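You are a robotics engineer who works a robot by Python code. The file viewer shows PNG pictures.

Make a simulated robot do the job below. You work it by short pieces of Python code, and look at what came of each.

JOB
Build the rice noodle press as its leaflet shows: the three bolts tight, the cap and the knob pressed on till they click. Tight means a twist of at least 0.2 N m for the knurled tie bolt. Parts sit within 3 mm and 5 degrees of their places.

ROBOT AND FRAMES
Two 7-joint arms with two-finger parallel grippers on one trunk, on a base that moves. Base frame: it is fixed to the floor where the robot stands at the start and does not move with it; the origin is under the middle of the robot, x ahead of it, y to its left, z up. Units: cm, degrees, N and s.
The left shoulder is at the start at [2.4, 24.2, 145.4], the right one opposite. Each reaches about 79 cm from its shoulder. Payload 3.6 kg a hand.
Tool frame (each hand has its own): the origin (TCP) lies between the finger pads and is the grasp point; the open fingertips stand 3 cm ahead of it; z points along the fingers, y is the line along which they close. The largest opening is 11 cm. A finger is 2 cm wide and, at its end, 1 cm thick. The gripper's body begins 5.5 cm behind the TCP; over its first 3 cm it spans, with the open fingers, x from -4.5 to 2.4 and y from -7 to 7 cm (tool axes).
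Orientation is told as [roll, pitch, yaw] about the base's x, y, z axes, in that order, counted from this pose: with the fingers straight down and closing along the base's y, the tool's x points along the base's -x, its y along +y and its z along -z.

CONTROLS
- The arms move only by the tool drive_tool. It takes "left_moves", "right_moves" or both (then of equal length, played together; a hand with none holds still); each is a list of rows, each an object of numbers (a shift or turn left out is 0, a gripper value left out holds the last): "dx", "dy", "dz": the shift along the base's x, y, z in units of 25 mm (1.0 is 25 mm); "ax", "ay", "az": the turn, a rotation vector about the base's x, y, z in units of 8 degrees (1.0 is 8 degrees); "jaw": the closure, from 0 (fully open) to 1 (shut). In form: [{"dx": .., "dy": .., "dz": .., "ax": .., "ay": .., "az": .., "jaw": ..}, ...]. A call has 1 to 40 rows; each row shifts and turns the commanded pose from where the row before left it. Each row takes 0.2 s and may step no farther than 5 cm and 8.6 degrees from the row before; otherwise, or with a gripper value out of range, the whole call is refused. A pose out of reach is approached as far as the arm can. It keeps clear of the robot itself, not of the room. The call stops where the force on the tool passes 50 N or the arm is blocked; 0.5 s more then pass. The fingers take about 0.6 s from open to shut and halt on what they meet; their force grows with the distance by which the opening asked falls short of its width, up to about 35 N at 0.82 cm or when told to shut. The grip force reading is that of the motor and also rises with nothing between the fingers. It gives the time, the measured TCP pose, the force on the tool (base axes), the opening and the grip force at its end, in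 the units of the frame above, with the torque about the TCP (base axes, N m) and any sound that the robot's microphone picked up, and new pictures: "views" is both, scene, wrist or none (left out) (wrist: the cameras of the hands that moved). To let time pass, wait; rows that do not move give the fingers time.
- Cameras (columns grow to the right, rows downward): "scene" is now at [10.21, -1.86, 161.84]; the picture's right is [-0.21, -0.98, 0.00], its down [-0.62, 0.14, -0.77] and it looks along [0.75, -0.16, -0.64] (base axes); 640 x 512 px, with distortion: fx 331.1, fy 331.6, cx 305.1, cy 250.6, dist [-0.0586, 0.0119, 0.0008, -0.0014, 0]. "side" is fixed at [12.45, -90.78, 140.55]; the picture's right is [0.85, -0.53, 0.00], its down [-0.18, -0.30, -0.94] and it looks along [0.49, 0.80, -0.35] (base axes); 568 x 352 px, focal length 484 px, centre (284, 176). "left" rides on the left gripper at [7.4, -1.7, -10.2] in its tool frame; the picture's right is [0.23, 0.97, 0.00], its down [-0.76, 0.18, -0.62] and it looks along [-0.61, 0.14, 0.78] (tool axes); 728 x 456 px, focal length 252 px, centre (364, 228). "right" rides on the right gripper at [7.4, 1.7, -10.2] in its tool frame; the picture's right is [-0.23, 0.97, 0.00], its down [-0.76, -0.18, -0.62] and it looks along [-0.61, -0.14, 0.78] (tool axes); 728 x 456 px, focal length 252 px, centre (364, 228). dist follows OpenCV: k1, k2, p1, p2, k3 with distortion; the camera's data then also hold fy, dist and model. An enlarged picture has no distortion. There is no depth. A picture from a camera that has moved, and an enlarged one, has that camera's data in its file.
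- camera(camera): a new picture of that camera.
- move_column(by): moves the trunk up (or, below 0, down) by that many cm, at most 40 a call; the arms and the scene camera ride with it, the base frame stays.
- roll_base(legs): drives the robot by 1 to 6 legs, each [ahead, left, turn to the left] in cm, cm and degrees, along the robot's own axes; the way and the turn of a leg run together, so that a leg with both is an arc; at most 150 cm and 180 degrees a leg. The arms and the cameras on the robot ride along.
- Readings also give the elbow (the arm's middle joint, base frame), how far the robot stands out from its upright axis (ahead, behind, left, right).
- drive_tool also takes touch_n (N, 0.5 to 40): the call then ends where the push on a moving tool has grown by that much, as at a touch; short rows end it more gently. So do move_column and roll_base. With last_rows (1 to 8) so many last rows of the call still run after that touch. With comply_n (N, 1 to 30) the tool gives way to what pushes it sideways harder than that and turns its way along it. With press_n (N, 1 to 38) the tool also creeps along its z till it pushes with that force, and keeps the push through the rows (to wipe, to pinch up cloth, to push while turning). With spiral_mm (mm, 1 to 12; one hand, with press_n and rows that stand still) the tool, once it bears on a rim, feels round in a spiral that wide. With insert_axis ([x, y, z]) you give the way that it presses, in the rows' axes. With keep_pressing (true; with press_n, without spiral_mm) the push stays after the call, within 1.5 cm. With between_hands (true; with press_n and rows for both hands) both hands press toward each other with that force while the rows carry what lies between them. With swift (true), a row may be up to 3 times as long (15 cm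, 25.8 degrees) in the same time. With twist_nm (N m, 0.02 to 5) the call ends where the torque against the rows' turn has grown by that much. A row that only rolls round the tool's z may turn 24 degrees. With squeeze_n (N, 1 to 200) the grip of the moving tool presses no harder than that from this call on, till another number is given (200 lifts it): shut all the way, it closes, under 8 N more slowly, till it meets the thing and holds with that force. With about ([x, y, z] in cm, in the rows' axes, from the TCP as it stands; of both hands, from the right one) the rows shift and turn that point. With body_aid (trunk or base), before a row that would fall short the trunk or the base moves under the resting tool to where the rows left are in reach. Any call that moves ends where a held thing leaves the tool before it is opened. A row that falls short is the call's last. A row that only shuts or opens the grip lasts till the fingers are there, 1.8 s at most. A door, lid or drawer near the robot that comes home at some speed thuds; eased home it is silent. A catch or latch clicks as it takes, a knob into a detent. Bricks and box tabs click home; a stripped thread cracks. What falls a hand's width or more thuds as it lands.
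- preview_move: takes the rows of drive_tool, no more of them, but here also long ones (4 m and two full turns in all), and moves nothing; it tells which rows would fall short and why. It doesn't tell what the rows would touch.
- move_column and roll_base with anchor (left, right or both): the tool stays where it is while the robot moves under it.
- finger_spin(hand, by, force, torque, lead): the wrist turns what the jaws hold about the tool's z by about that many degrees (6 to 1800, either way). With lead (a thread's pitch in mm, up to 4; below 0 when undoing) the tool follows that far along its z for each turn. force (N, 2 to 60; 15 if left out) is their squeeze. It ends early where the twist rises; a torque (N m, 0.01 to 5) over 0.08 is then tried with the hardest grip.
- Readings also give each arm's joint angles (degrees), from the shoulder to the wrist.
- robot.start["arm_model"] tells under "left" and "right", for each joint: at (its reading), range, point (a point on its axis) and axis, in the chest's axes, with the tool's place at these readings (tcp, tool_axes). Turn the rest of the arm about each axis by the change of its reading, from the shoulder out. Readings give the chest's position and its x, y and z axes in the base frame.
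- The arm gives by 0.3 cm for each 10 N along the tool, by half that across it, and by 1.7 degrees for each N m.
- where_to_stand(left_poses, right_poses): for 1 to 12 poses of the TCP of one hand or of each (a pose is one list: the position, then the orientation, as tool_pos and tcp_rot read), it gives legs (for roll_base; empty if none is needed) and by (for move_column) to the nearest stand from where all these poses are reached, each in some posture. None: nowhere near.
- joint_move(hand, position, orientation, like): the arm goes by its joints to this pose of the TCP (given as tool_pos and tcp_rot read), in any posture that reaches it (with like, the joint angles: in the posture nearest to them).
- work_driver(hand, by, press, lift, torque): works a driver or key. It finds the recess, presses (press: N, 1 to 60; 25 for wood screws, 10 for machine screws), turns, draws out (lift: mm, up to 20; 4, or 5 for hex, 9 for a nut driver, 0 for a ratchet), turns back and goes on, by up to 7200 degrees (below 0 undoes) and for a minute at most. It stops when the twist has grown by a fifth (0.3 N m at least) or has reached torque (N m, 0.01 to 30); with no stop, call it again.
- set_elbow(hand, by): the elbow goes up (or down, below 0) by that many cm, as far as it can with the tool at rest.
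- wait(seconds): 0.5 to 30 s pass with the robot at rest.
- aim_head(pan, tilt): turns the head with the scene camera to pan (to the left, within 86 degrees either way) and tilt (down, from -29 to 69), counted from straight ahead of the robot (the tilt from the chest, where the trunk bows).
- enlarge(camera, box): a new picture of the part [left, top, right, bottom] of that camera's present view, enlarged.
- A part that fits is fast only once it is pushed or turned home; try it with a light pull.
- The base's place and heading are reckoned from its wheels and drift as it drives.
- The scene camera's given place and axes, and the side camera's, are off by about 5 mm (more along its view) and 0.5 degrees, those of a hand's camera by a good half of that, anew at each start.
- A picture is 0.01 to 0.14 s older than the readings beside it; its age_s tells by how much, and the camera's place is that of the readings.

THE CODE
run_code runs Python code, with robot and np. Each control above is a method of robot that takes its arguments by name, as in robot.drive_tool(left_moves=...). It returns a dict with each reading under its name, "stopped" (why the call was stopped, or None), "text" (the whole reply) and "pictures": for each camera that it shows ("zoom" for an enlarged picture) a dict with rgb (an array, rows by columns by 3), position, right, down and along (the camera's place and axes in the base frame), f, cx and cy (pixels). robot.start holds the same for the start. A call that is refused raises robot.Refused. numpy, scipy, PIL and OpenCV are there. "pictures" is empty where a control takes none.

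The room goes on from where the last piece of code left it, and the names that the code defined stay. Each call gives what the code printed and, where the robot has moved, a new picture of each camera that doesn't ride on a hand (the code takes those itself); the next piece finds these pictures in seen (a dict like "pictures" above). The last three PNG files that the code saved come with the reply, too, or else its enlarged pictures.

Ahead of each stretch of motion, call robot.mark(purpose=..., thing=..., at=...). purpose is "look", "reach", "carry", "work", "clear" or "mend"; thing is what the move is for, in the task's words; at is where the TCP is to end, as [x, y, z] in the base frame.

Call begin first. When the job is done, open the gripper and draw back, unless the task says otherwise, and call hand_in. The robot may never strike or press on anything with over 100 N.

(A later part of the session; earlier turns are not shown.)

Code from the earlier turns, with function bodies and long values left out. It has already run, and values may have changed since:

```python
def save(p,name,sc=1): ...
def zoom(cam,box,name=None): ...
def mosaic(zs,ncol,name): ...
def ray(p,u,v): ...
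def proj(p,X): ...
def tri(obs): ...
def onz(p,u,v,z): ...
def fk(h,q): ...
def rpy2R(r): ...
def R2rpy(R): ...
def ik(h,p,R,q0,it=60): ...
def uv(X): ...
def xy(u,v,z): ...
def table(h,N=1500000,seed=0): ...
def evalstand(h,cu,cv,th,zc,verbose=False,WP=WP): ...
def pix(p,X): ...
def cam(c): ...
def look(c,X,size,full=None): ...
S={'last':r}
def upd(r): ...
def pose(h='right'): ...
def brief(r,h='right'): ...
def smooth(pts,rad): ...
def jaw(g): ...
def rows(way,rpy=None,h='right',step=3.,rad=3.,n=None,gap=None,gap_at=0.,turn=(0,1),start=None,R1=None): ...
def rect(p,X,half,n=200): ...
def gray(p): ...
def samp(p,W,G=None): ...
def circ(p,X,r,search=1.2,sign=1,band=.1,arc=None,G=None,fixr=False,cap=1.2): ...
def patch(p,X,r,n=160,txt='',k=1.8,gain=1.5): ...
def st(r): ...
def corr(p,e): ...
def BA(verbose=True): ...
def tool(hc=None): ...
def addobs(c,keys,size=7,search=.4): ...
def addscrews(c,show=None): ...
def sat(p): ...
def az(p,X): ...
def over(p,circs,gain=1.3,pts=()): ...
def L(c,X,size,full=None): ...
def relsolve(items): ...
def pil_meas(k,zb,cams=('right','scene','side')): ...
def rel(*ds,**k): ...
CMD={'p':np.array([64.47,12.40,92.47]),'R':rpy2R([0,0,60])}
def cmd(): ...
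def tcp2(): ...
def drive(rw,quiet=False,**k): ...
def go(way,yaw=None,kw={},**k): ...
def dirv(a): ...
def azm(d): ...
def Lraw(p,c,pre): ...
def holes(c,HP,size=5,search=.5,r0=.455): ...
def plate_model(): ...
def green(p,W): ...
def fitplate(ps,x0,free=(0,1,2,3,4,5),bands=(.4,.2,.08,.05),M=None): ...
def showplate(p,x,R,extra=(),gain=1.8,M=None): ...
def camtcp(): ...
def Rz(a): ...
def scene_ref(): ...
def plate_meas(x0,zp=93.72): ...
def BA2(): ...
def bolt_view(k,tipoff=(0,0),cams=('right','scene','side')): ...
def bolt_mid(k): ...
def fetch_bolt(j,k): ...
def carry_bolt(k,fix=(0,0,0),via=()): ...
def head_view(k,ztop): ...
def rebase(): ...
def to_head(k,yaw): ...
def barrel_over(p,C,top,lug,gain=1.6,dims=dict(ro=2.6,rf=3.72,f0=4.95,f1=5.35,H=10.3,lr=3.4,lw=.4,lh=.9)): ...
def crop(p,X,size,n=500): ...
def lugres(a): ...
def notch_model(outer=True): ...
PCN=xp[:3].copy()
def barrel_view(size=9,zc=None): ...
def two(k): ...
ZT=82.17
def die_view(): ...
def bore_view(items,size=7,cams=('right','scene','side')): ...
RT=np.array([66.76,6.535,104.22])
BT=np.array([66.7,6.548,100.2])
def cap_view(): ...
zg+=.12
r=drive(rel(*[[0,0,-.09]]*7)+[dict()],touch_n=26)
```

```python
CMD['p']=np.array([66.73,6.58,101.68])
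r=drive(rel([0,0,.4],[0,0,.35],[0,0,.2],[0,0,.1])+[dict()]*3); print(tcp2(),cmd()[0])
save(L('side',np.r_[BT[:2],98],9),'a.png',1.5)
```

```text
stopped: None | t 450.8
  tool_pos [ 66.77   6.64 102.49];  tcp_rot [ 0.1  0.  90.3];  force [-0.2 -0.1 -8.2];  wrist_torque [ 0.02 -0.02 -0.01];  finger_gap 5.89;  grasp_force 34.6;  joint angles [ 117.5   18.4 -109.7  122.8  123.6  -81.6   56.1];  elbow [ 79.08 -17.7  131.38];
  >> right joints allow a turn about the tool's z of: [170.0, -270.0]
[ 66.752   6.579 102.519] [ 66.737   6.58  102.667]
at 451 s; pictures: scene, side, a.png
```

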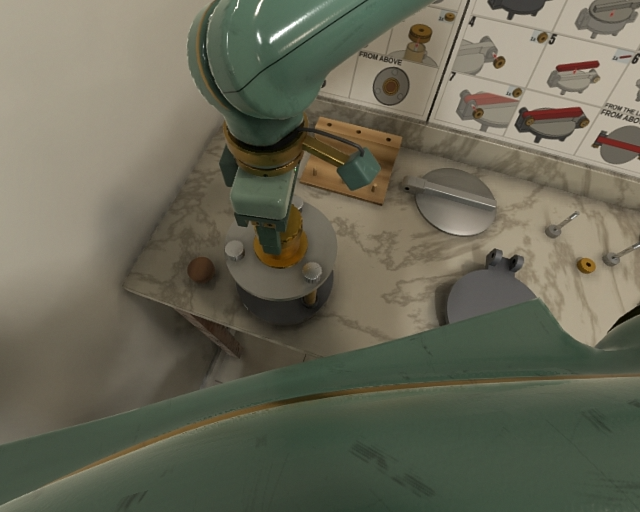

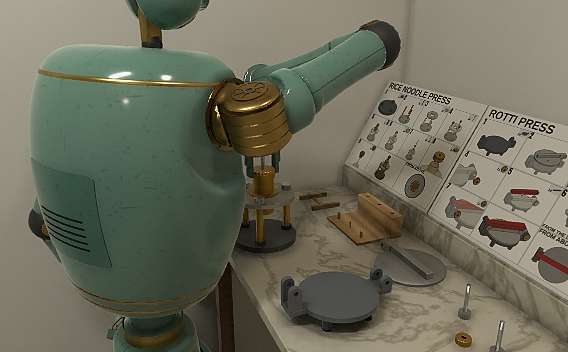

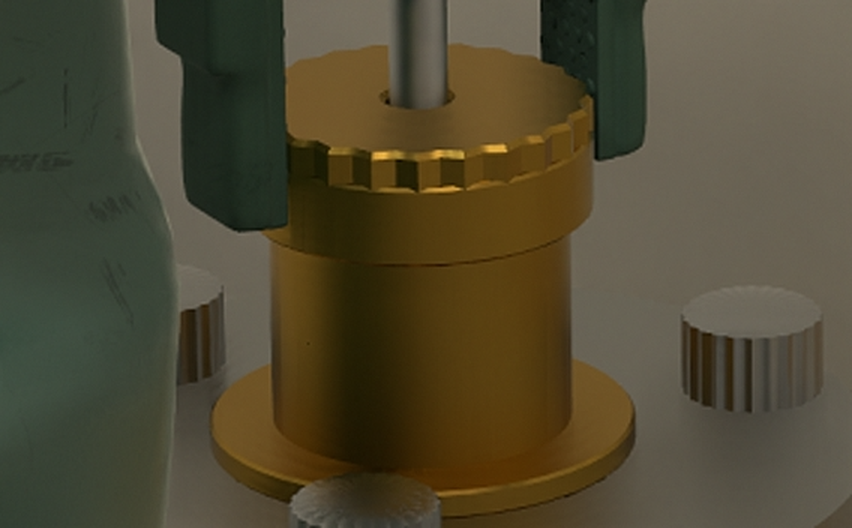

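```python
KN=np.array([64.92,20.17,85.5])
a,b,c_=two('knob'); kc=lambda K:[(K-[0,0,.45],2.2),(K-[0,0,1.7],2.2),(np.r_[K[:2],K[2]-3.33],1.27)]
mosaic([over(crop(p_,KN-[0,0,1.5],7,440),kc(KN)) for p_ in (a,b,c_)],3,'b.png')
robot.mark(purpose='clear',thing='cap',at=[66.7,6.6,109])
drive([dict(dz=-.18/2.5),dict(jaw=jaw(7.2))],quiet=True)
CMD['p']=np.array([66.74,6.58,102.52])
robot.mark(purpose='reach',thing='knob',at=[64.9,20.2,86.9])
way=[np.r_[cmd()[0][:2],109],[66,12,108.7],np.r_[KN[:2],105],np.r_[KN[:2],90]]
print(robot.preview_move(right_moves=rows(way[:-1]+[np.r_[KN[:2],86.9]],start=cmd(),rpy=[0,0,69],step=3.5))['text'])
r=go(way,yaw=69,step=3.2,rad=[1.2,3,4],turn=(.2,.65),gap=6.2,gap_at=.3)
def clear_forearm():
    r=S['last']; W=pose()[0]+[0,0,19]; E=np.array(r['right_elbow']); t=np.clip((RT-W)@(E-W)/((E-W)@(E-W)),0,1); print('forearm axis to rod tip',np.linalg.norm(W+t*(E-W)-RT).round(1))
clear_forearm(); ct=camtcp()
mosaic([over(L('right',KN,9),kc(KN)+[(np.r_[ct[:2],KN[2]-.45],2.2)]),L('scene',np.array([63,15,96]),20),L('side',np.array([66,12,100]),24)],2,'a.png')
```

```text
every row is in reach
stopped: None | t 454.4
  tool_pos [65.02 20.03 89.69];  tcp_rot [-0.1  0.1 69.3];  force [-0.2 -0.5 -0.2];  wrist_torque [0.   0.01 0.02];  finger_gap 6.21;  grasp_force 0.0;  joint angles [ 102.8  -10.4 -120.5   87.6  117.3  -69.3   67.7];  elbow [ 74.09  -3.16 123.12];
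  >> right joints allow a turn about the tool's z of: [120.0, -250.0]
forearm axis to rod tip 11.0
at 454 s; pictures: scene, side, b.png, a.png
```

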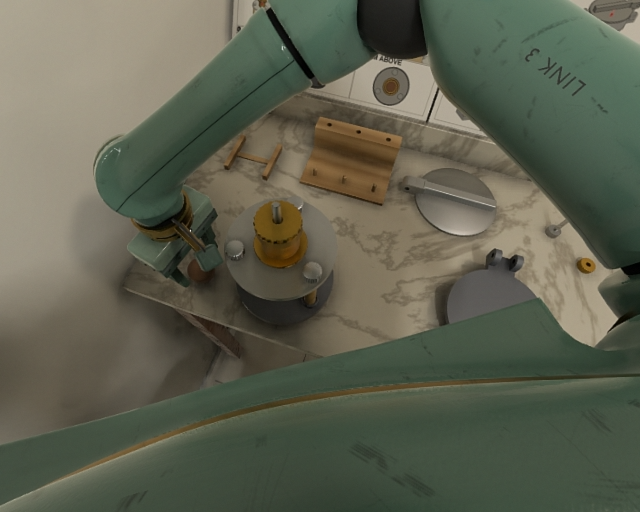

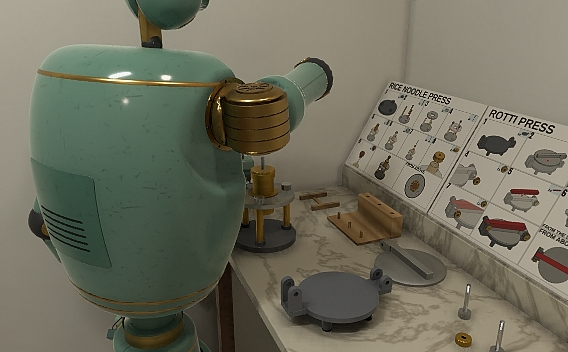

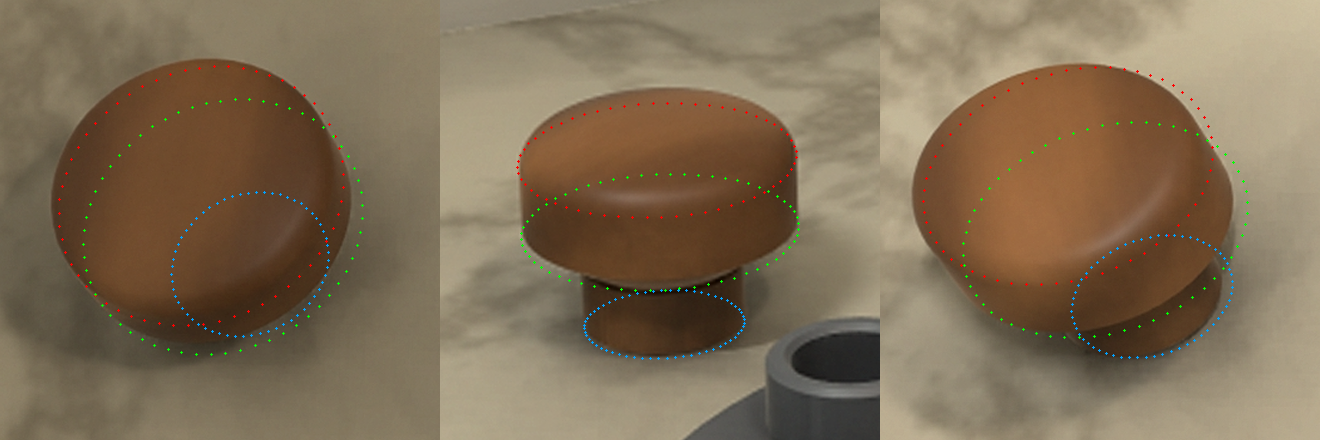

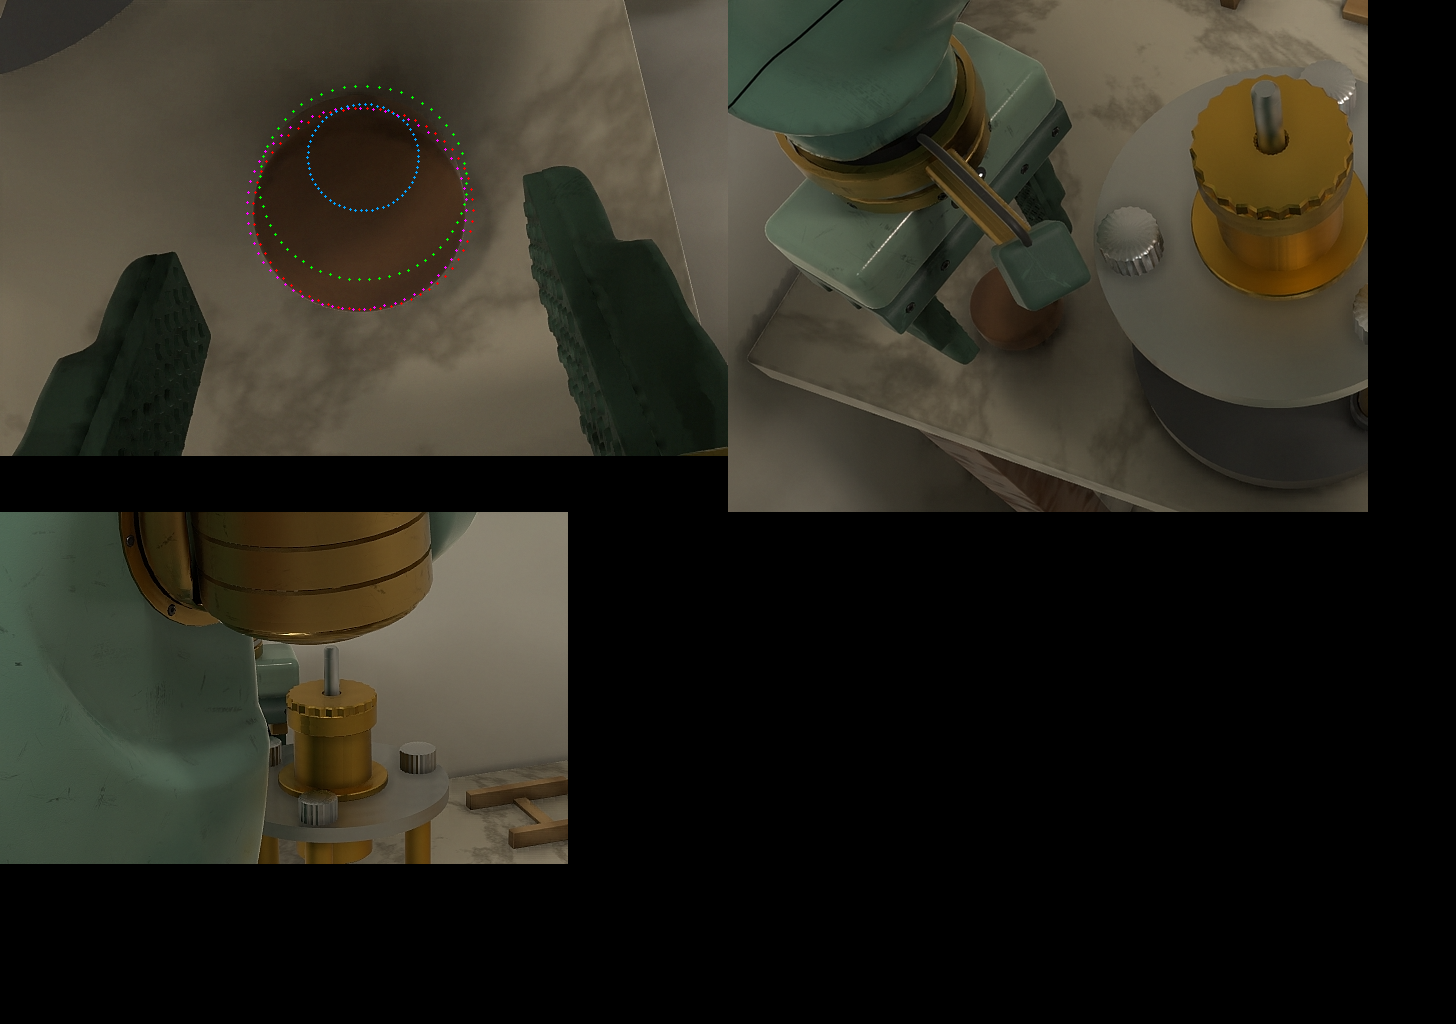

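```python
KN=np.array([65.0,20.32,85.5]); dz=86.85-tcp2()[2]
r=drive(rel([0,.05,dz*.25],[0,.05,dz*.3],[0,0,dz*.27],[0,0,dz*.18]),touch_n=5); clear_forearm()
if r['stopped'] is None:
    drive([dict(jaw=jaw(5.0)),dict(jaw=1.0)],squeeze_n=200); zg=tcp2()[2]; print(tcp2())
ct=camtcp()
mosaic([over(L('right',KN,7),kc(np.r_[ct[:2],KN[2]]),2),over(L('scene',KN,10),kc(KN),2)],2,'a.png')
ps=L('scene',RT-[0,0,1],4); pd=L('side',RT-[0,0,1],4); t_=circ(ps,RT,.3,search=.3,sign=0,band=.06); print(t_)
mosaic([over(p_,[(RT,.3),(RT-[0,0,2],.5)]) for p_ in (ps,pd)],2,'b.png')
```

```text
stopped: None | t 456.0
  tool_pos [64.91 20.26 87.04];  tcp_rot [-0.1  0.  69.3];  force [ 1.  -0.8 -0.9];  wrist_torque [-0.02 -0.02  0.  ];  finger_gap 6.21;  grasp_force 0.1;  joint angles [  97.2  -10.1 -119.9   85.   112.7  -70.9   68.4];  elbow [ 74.06  -3.45 120.24];
  >> right joints allow a turn about the tool's z of: [120.0, -250.0]
forearm axis to rod tip 8.8
stopped: None | t 457.3
  tool_pos [64.94 20.24 87.01];  tcp_rot [-0.1  0.  69.3];  force [-0.1 -0.7  0.2];  wrist_torque [ 0.   -0.01  0.  ];  finger_gap 4.21;  grasp_force 35.3;  joint angles [  97.2  -10.1 -119.9   84.9  112.8  -70.9   68.4];  elbow [ 74.06  -3.45 120.24];
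  >> right joints allow a turn about the tool's z of: [120.0, -250.0]
[64.951 20.243 87.016]
(array([ 66.749,   6.588, 104.22 ]), np.float64(0.3472867071656891), 0.004761217668454026)
at 457 s; pictures: scene, side, a.png, b.png
```

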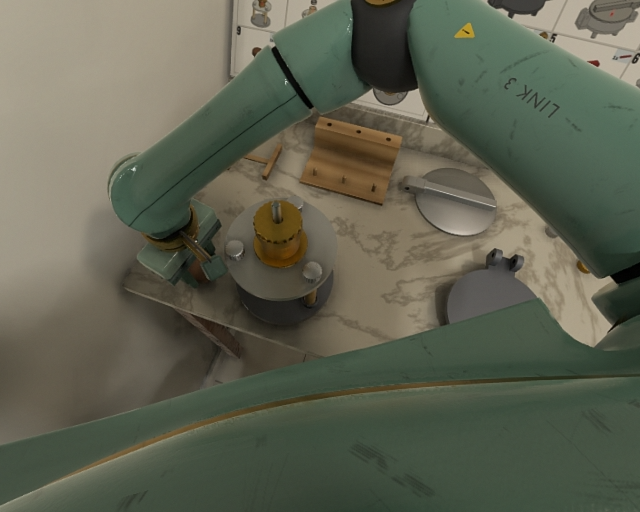

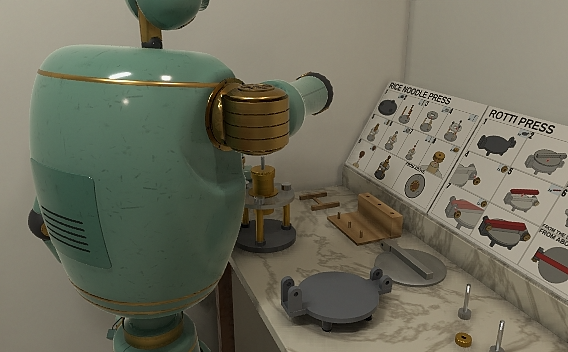

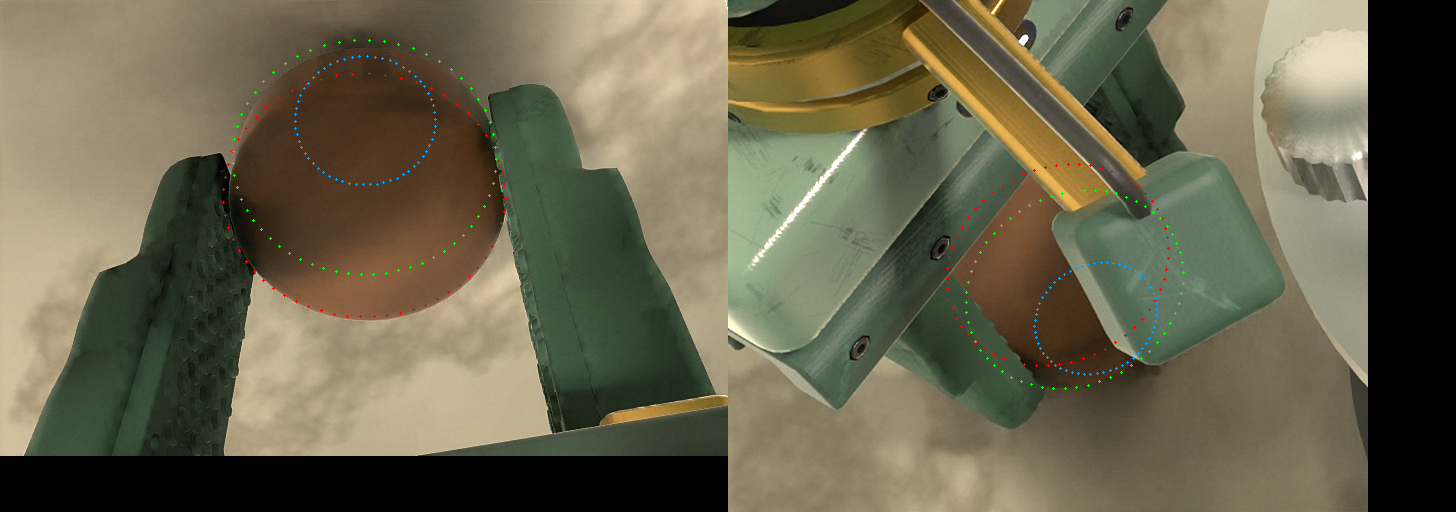

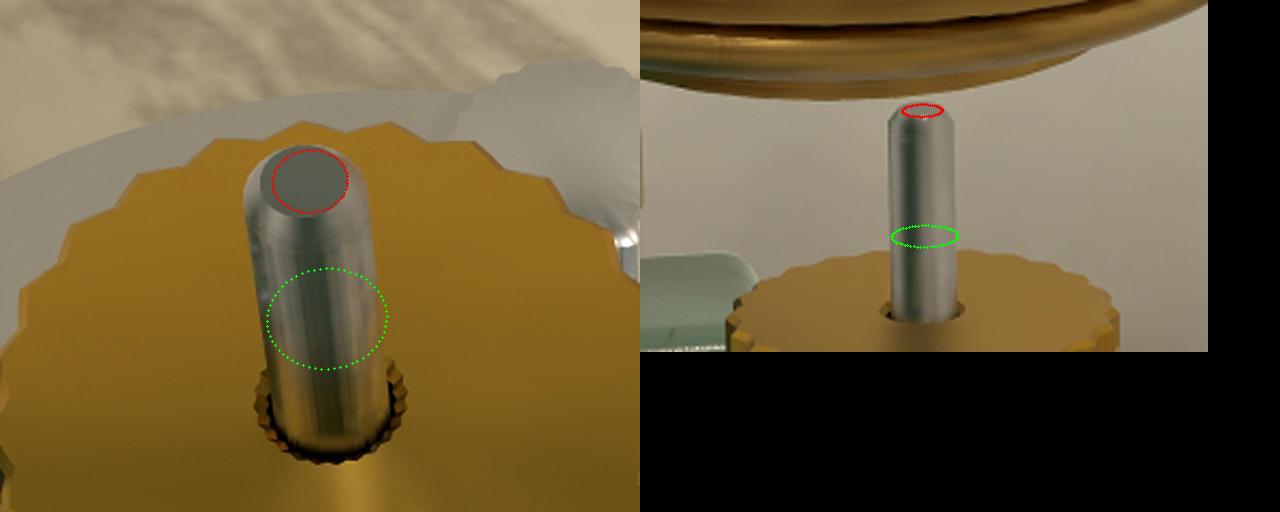

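```python
RT=np.array([66.75,6.585,104.22])
robot.mark(purpose='carry',thing='knob',at=[66.75,6.58,107.8])
r=go([cmd()[0]+[0,0,24.2],np.r_[RT[:2],zg+24.2],np.r_[RT[:2],zg+104.7-ZT]],step=3.6,rad=[7,1.4])
def knob_view():
    zb=ZT+tcp2()[2]-zg; ims=[]; print('knob bottom',zb,'tcp',tcp2(),camtcp())
    for c in ('right','scene','side'):
        p=L(c,np.r_[RT[:2],104],8.5); C=RT.copy()
        ims.append(over(p,kc(np.r_[C[:2],zb+3.33])+[(np.r_[BT[:2],99.08],2.98),(np.r_[BT[:2],100.97],.66)],1.7))
    mosaic(ims,2,'a.png'); return zb
zb=knob_view()
```

```text
stopped: None | t 460.3
  tool_pos [ 66.7    6.61 109.72];  tcp_rot [-0.1  0.1 69.3];  force [-0.2 -0.4 -0.2];  wrist_torque [0.   0.01 0.  ];  finger_gap 4.21;  grasp_force 35.0;  joint angles [ 127.2   19.7 -105.   120.7  138.5  -86.8   73.7];  elbow [ 77.23 -19.25 136.18];
  >> right joints allow a turn about the tool's z of: [140.0, -300.0]
knob bottom 104.92855005051702 tcp [ 66.703   6.649 109.775] [ 66.706   6.688 109.83 ]
at 460 s; pictures: scene, side, a.png
```

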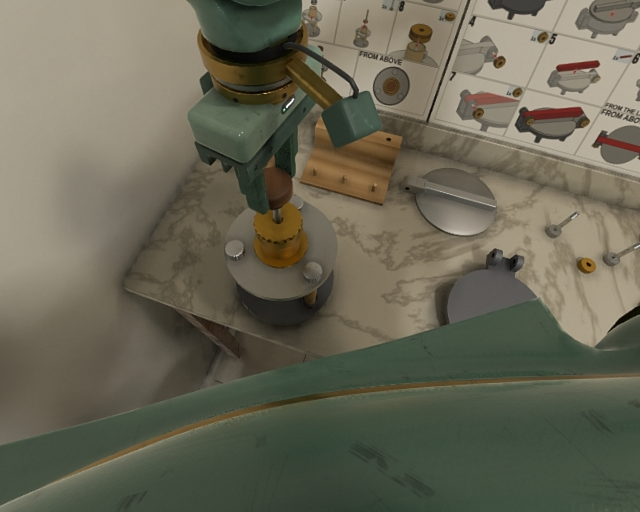

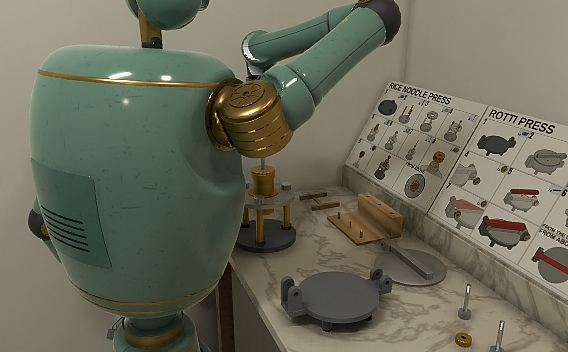

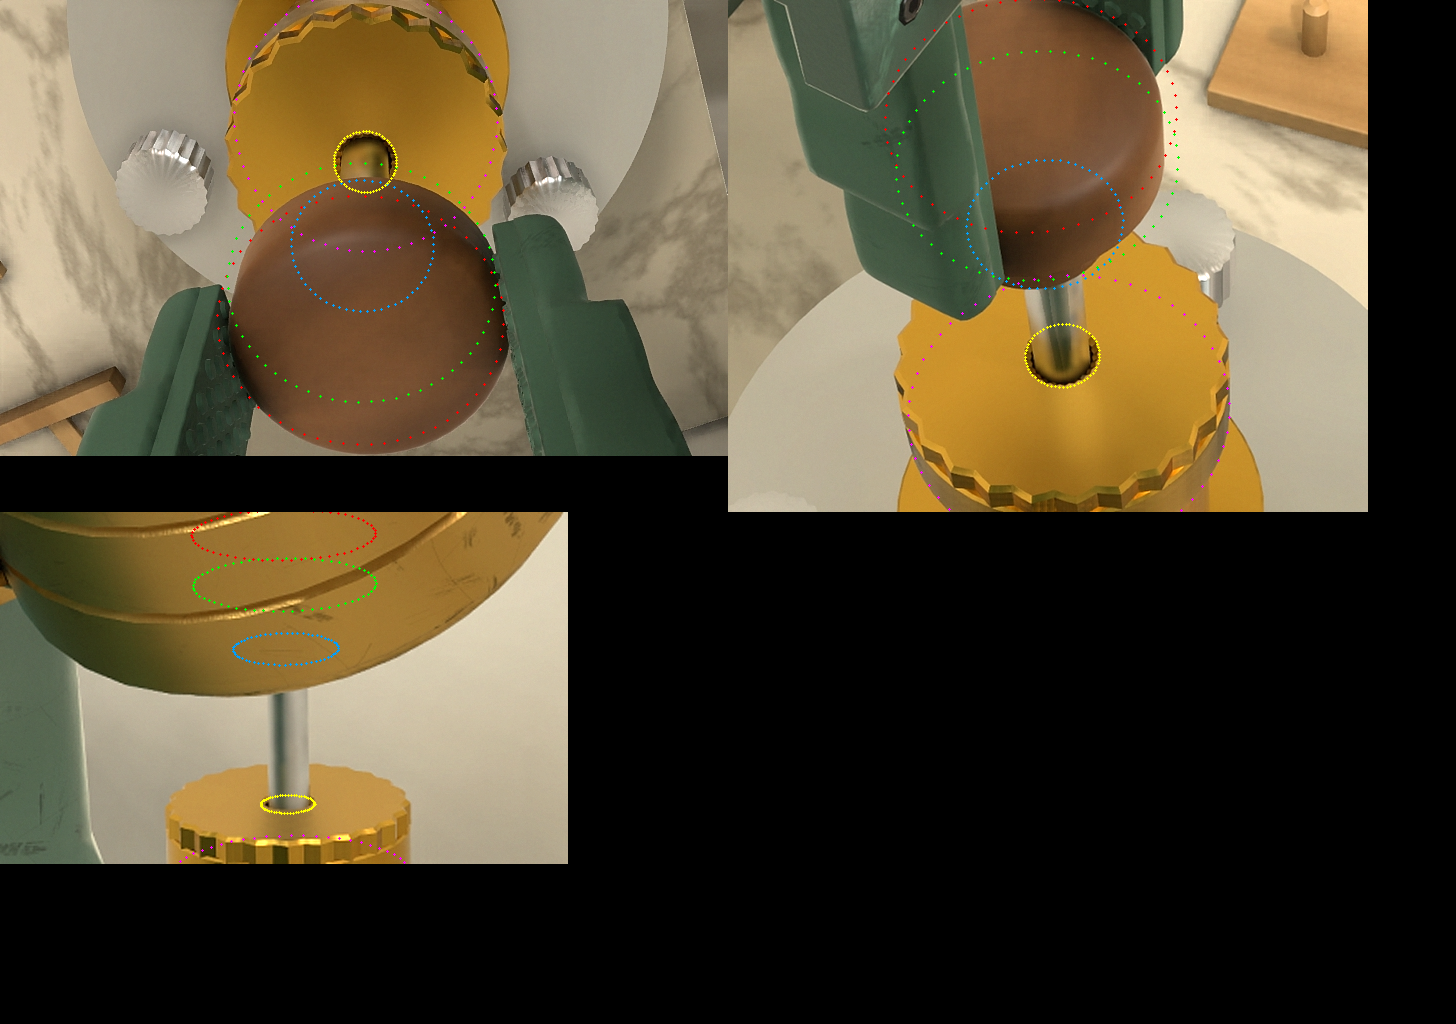

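```python
r=drive(rel([0,-.16,-.25],[0,0,-.25],[0,0,-.2],*[[0,0,-.2]]*9),touch_n=6)
zb=knob_view()
```

```text
stopped: stopped in row 10 (right hand): the force on the tool changed by as much as was asked; the commanded pose now lies on the row's line, as far along as the tool got | t 462.9
  tool_pos [ 66.71   6.55 107.96];  tcp_rot [-0.1  0.  69.3];  force [ 0.4  0.5 -1.4];  wrist_torque [ 0.01  0.01 -0.02];  finger_gap 4.21;  grasp_force 34.5;  joint angles [ 125.2   19.6 -106.3  121.8  134.9  -85.1   74.3];  elbow [ 77.34 -19.05 135.24];
  >> right joints allow a turn about the tool's z of: [140.0, -300.0]
  >> heard: snap
  >> stopped in row 10 (right hand): the force on the tool changed by as much as was asked; the commanded pose now lies on the row's line, as far along as the tool got
  cmd [ 66.736   6.444 107.115] -> meas [ 66.656   6.503 108.046]
knob bottom 103.19999999999997 tcp [ 66.656   6.503 108.046] [ 66.603   6.455 108.133]
at 463 s; pictures: scene, side, a.png
```

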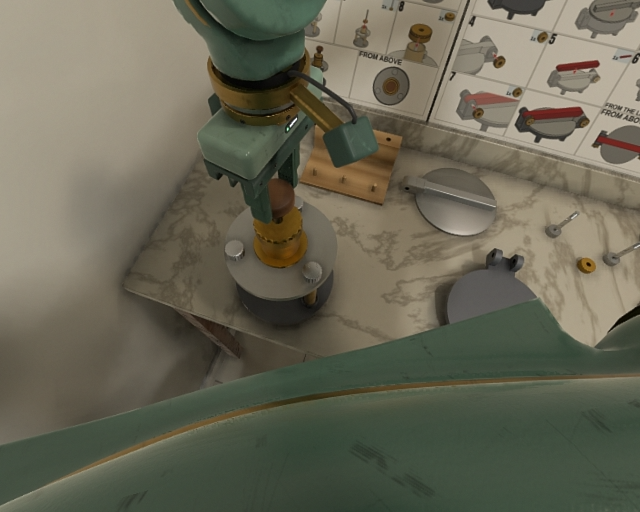

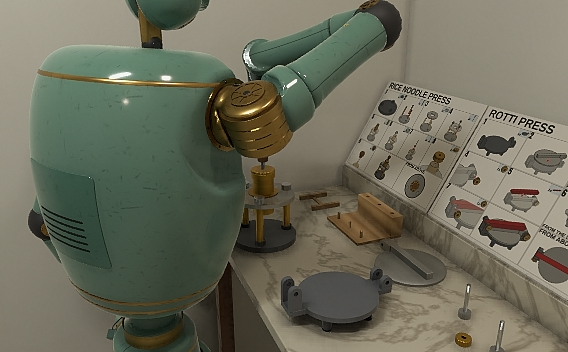

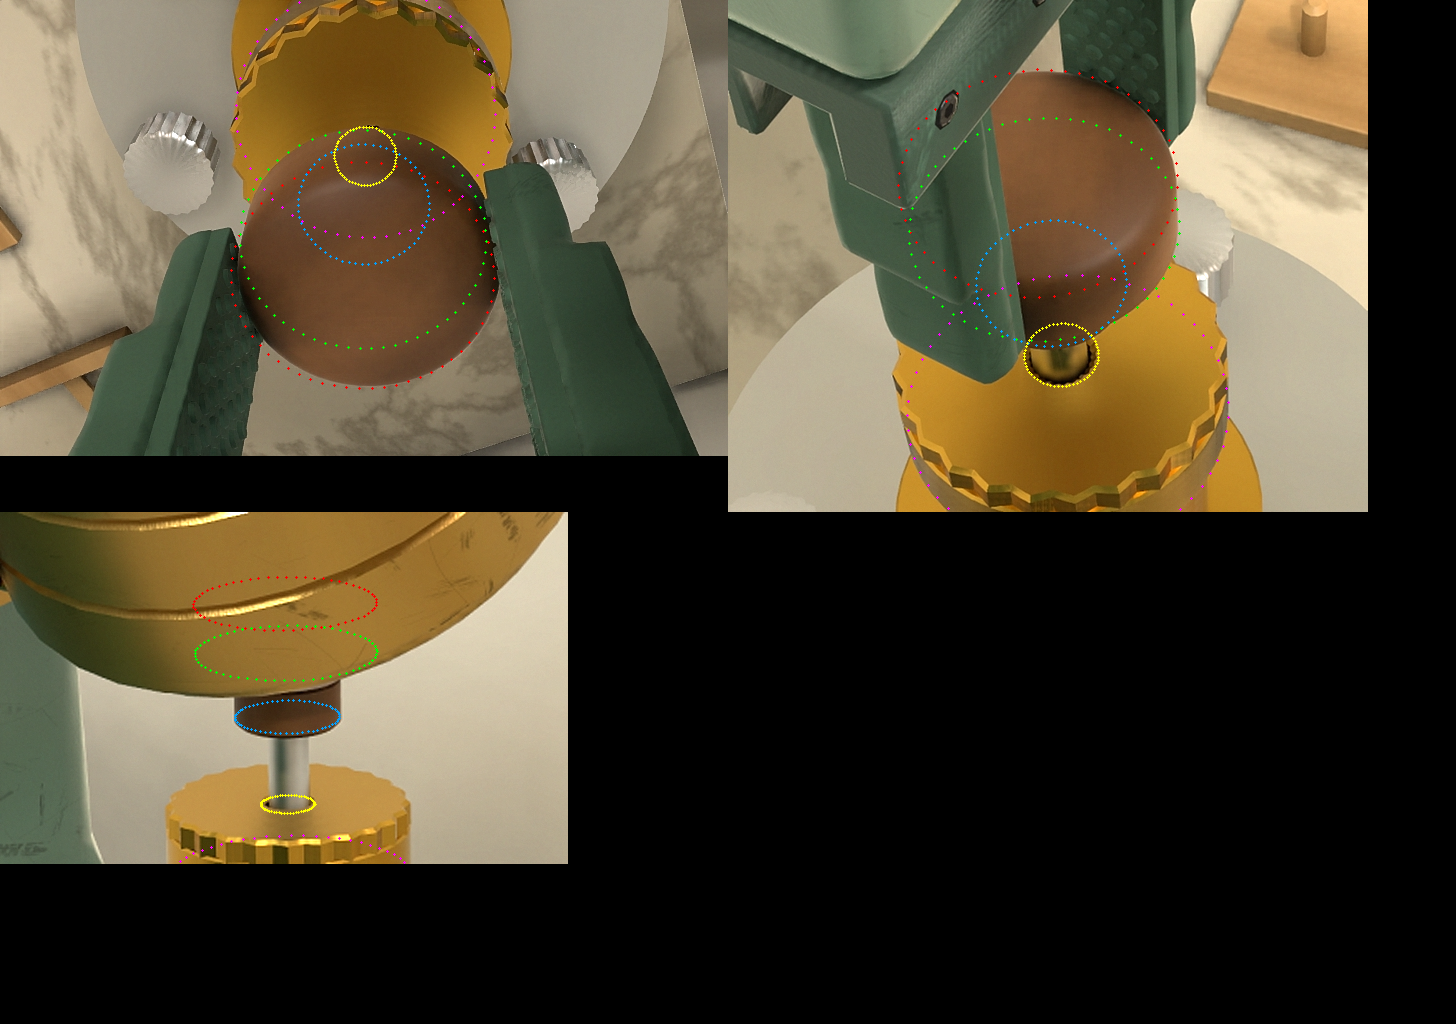

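```python
robot.mark(purpose='work',thing='knob',at=[66.7,6.5,107.9])
r=drive(rel(*[[0,0,-.14]]*4)+[dict()],touch_n=25); print(tcp2()); k0=L('side',np.r_[RT[:2],102.5],4)
up=.56+.35 if r['stopped'] is None else .35
r=drive(rel([0,0,up*.4],[0,0,up*.35],[0,0,up*.25])+[dict()]*4); print(tcp2()); k1=L('side',np.r_[RT[:2],102.5],4)
mosaic([over(k0,[],1.6),over(k1,[],1.6)],2,'a.png')
```

```text
stopped: None | t 464.0
  tool_pos [ 66.69   6.57 107.95];  tcp_rot [-0.2  0.  69.3];  force [ 0.5 -2.6 13.8];  wrist_torque [-0.12 -0.01  0.01];  finger_gap 4.21;  grasp_force 34.5;  joint angles [ 125.1   19.5 -106.4  121.6  134.9  -85.1   74.3];  elbow [ 77.6  -19.18 135.11];
  >> right joints allow a turn about the tool's z of: [140.0, -300.0]
[ 66.635   6.519 108.038]
stopped: None | t 465.5
  tool_pos [ 66.69   6.39 108.26];  tcp_rot [ 0.   0.1 69.3];  force [-1.   0.9 -2.2];  wrist_torque [-0.04  0.06  0.02];  finger_gap 4.21;  grasp_force 35.4;  joint angles [ 125.6   19.8 -106.1  121.7  135.6  -85.3   74. ];  elbow [ 77.5  -19.28 135.33];
  >> right joints allow a turn about the tool's z of: [140.0, -300.0]
[ 66.67    6.442 108.289]
at 466 s; pictures: scene, side, a.png
```

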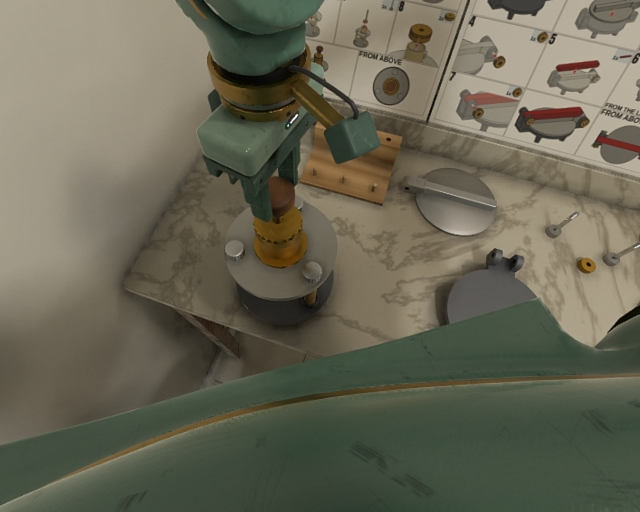

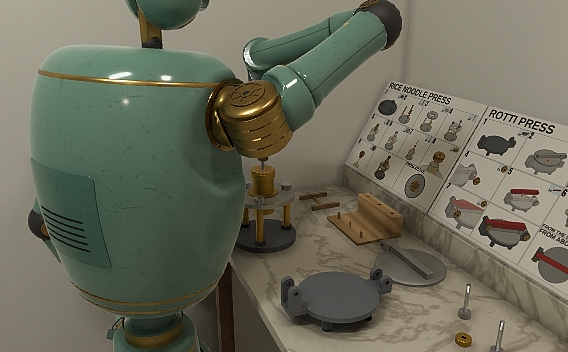

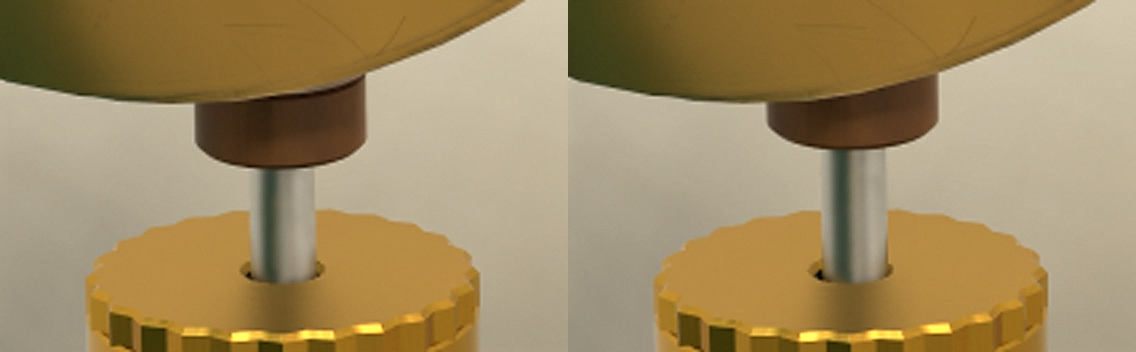

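```python
drive(rel([0,.05,-.2],[0,0,-.15]))
robot.mark(purpose='clear',thing='rice noodle press',at=[74,-12,115])
drive([dict(jaw=jaw(6.5))],quiet=True); CMD['p']=tcp2()
r=go([cmd()[0]+[0,0,6],[74,-12,115]],step=3.5,rad=3,gap=11,gap_at=.3)
X=np.r_[BT[:2],96]
pd=L('side',X,26); ps=L('scene',X,24)
mosaic([over(pd,[],1.3),over(ps,[],1.3),over(L('side',np.r_[BT[:2],99],12),[(np.r_[PCN[:2],94.73],3.68),(np.r_[BT[:2],99.06],2.98),(np.r_[RT[:2],103.08],1.27)],1.5)],2,'a.png')
```

```text
stopped: None | t 466.3
  tool_pos [ 66.79   6.49 108.02];  tcp_rot [ 0.   0.1 69.3];  force [-0.7  0.  -1.9];  wrist_torque [-0.02  0.06  0.03];  finger_gap 4.21;  grasp_force 35.0;  joint angles [ 125.2   19.7 -106.4  121.7  135.1  -85.1   74.1];  elbow [ 77.57 -19.18 135.05];
  >> right joints allow a turn about the tool's z of: [140.0, -300.0]
stopped: None | t 469.3
  tool_pos [ 73.81 -11.93 115.02];  tcp_rot [ 0.3 -0.3 69.2];  force [ 0.7 -0.2  0.2];  wrist_torque [ 0.02 -0.02  0.01];  finger_gap 10.96;  grasp_force 0.1;  joint angles [ 139.5   60.9 -109.5  133.1  152.1 -109.    58.4];  elbow [ 72.84 -40.83 132.71];
  >> right joints allow a turn about the tool's z of: [130.0, -250.0]
at 469 s; pictures: scene, side, a.png
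```

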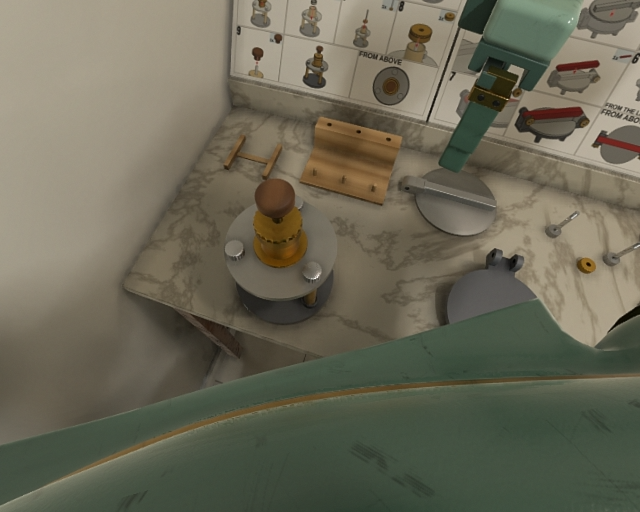

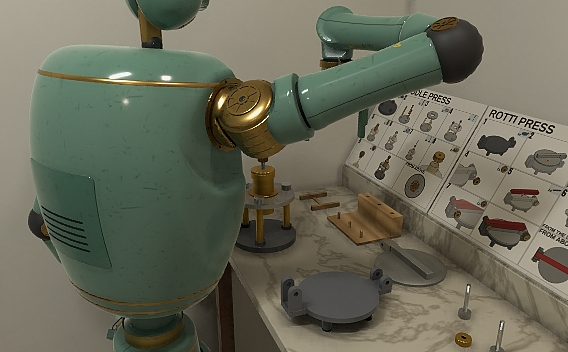

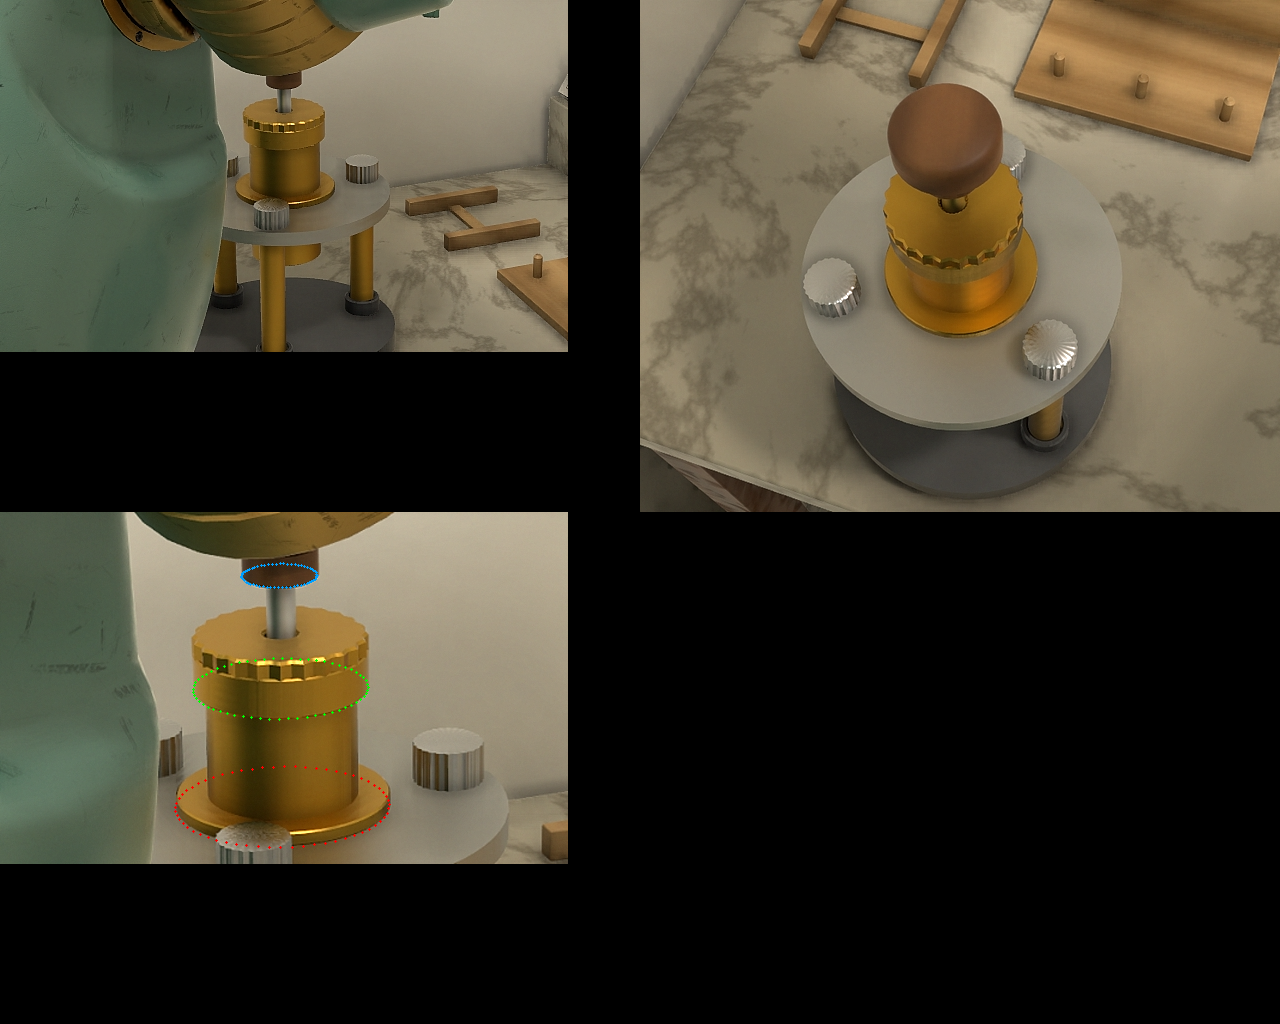

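Request:
hand_in()

```text
Handed in.
```

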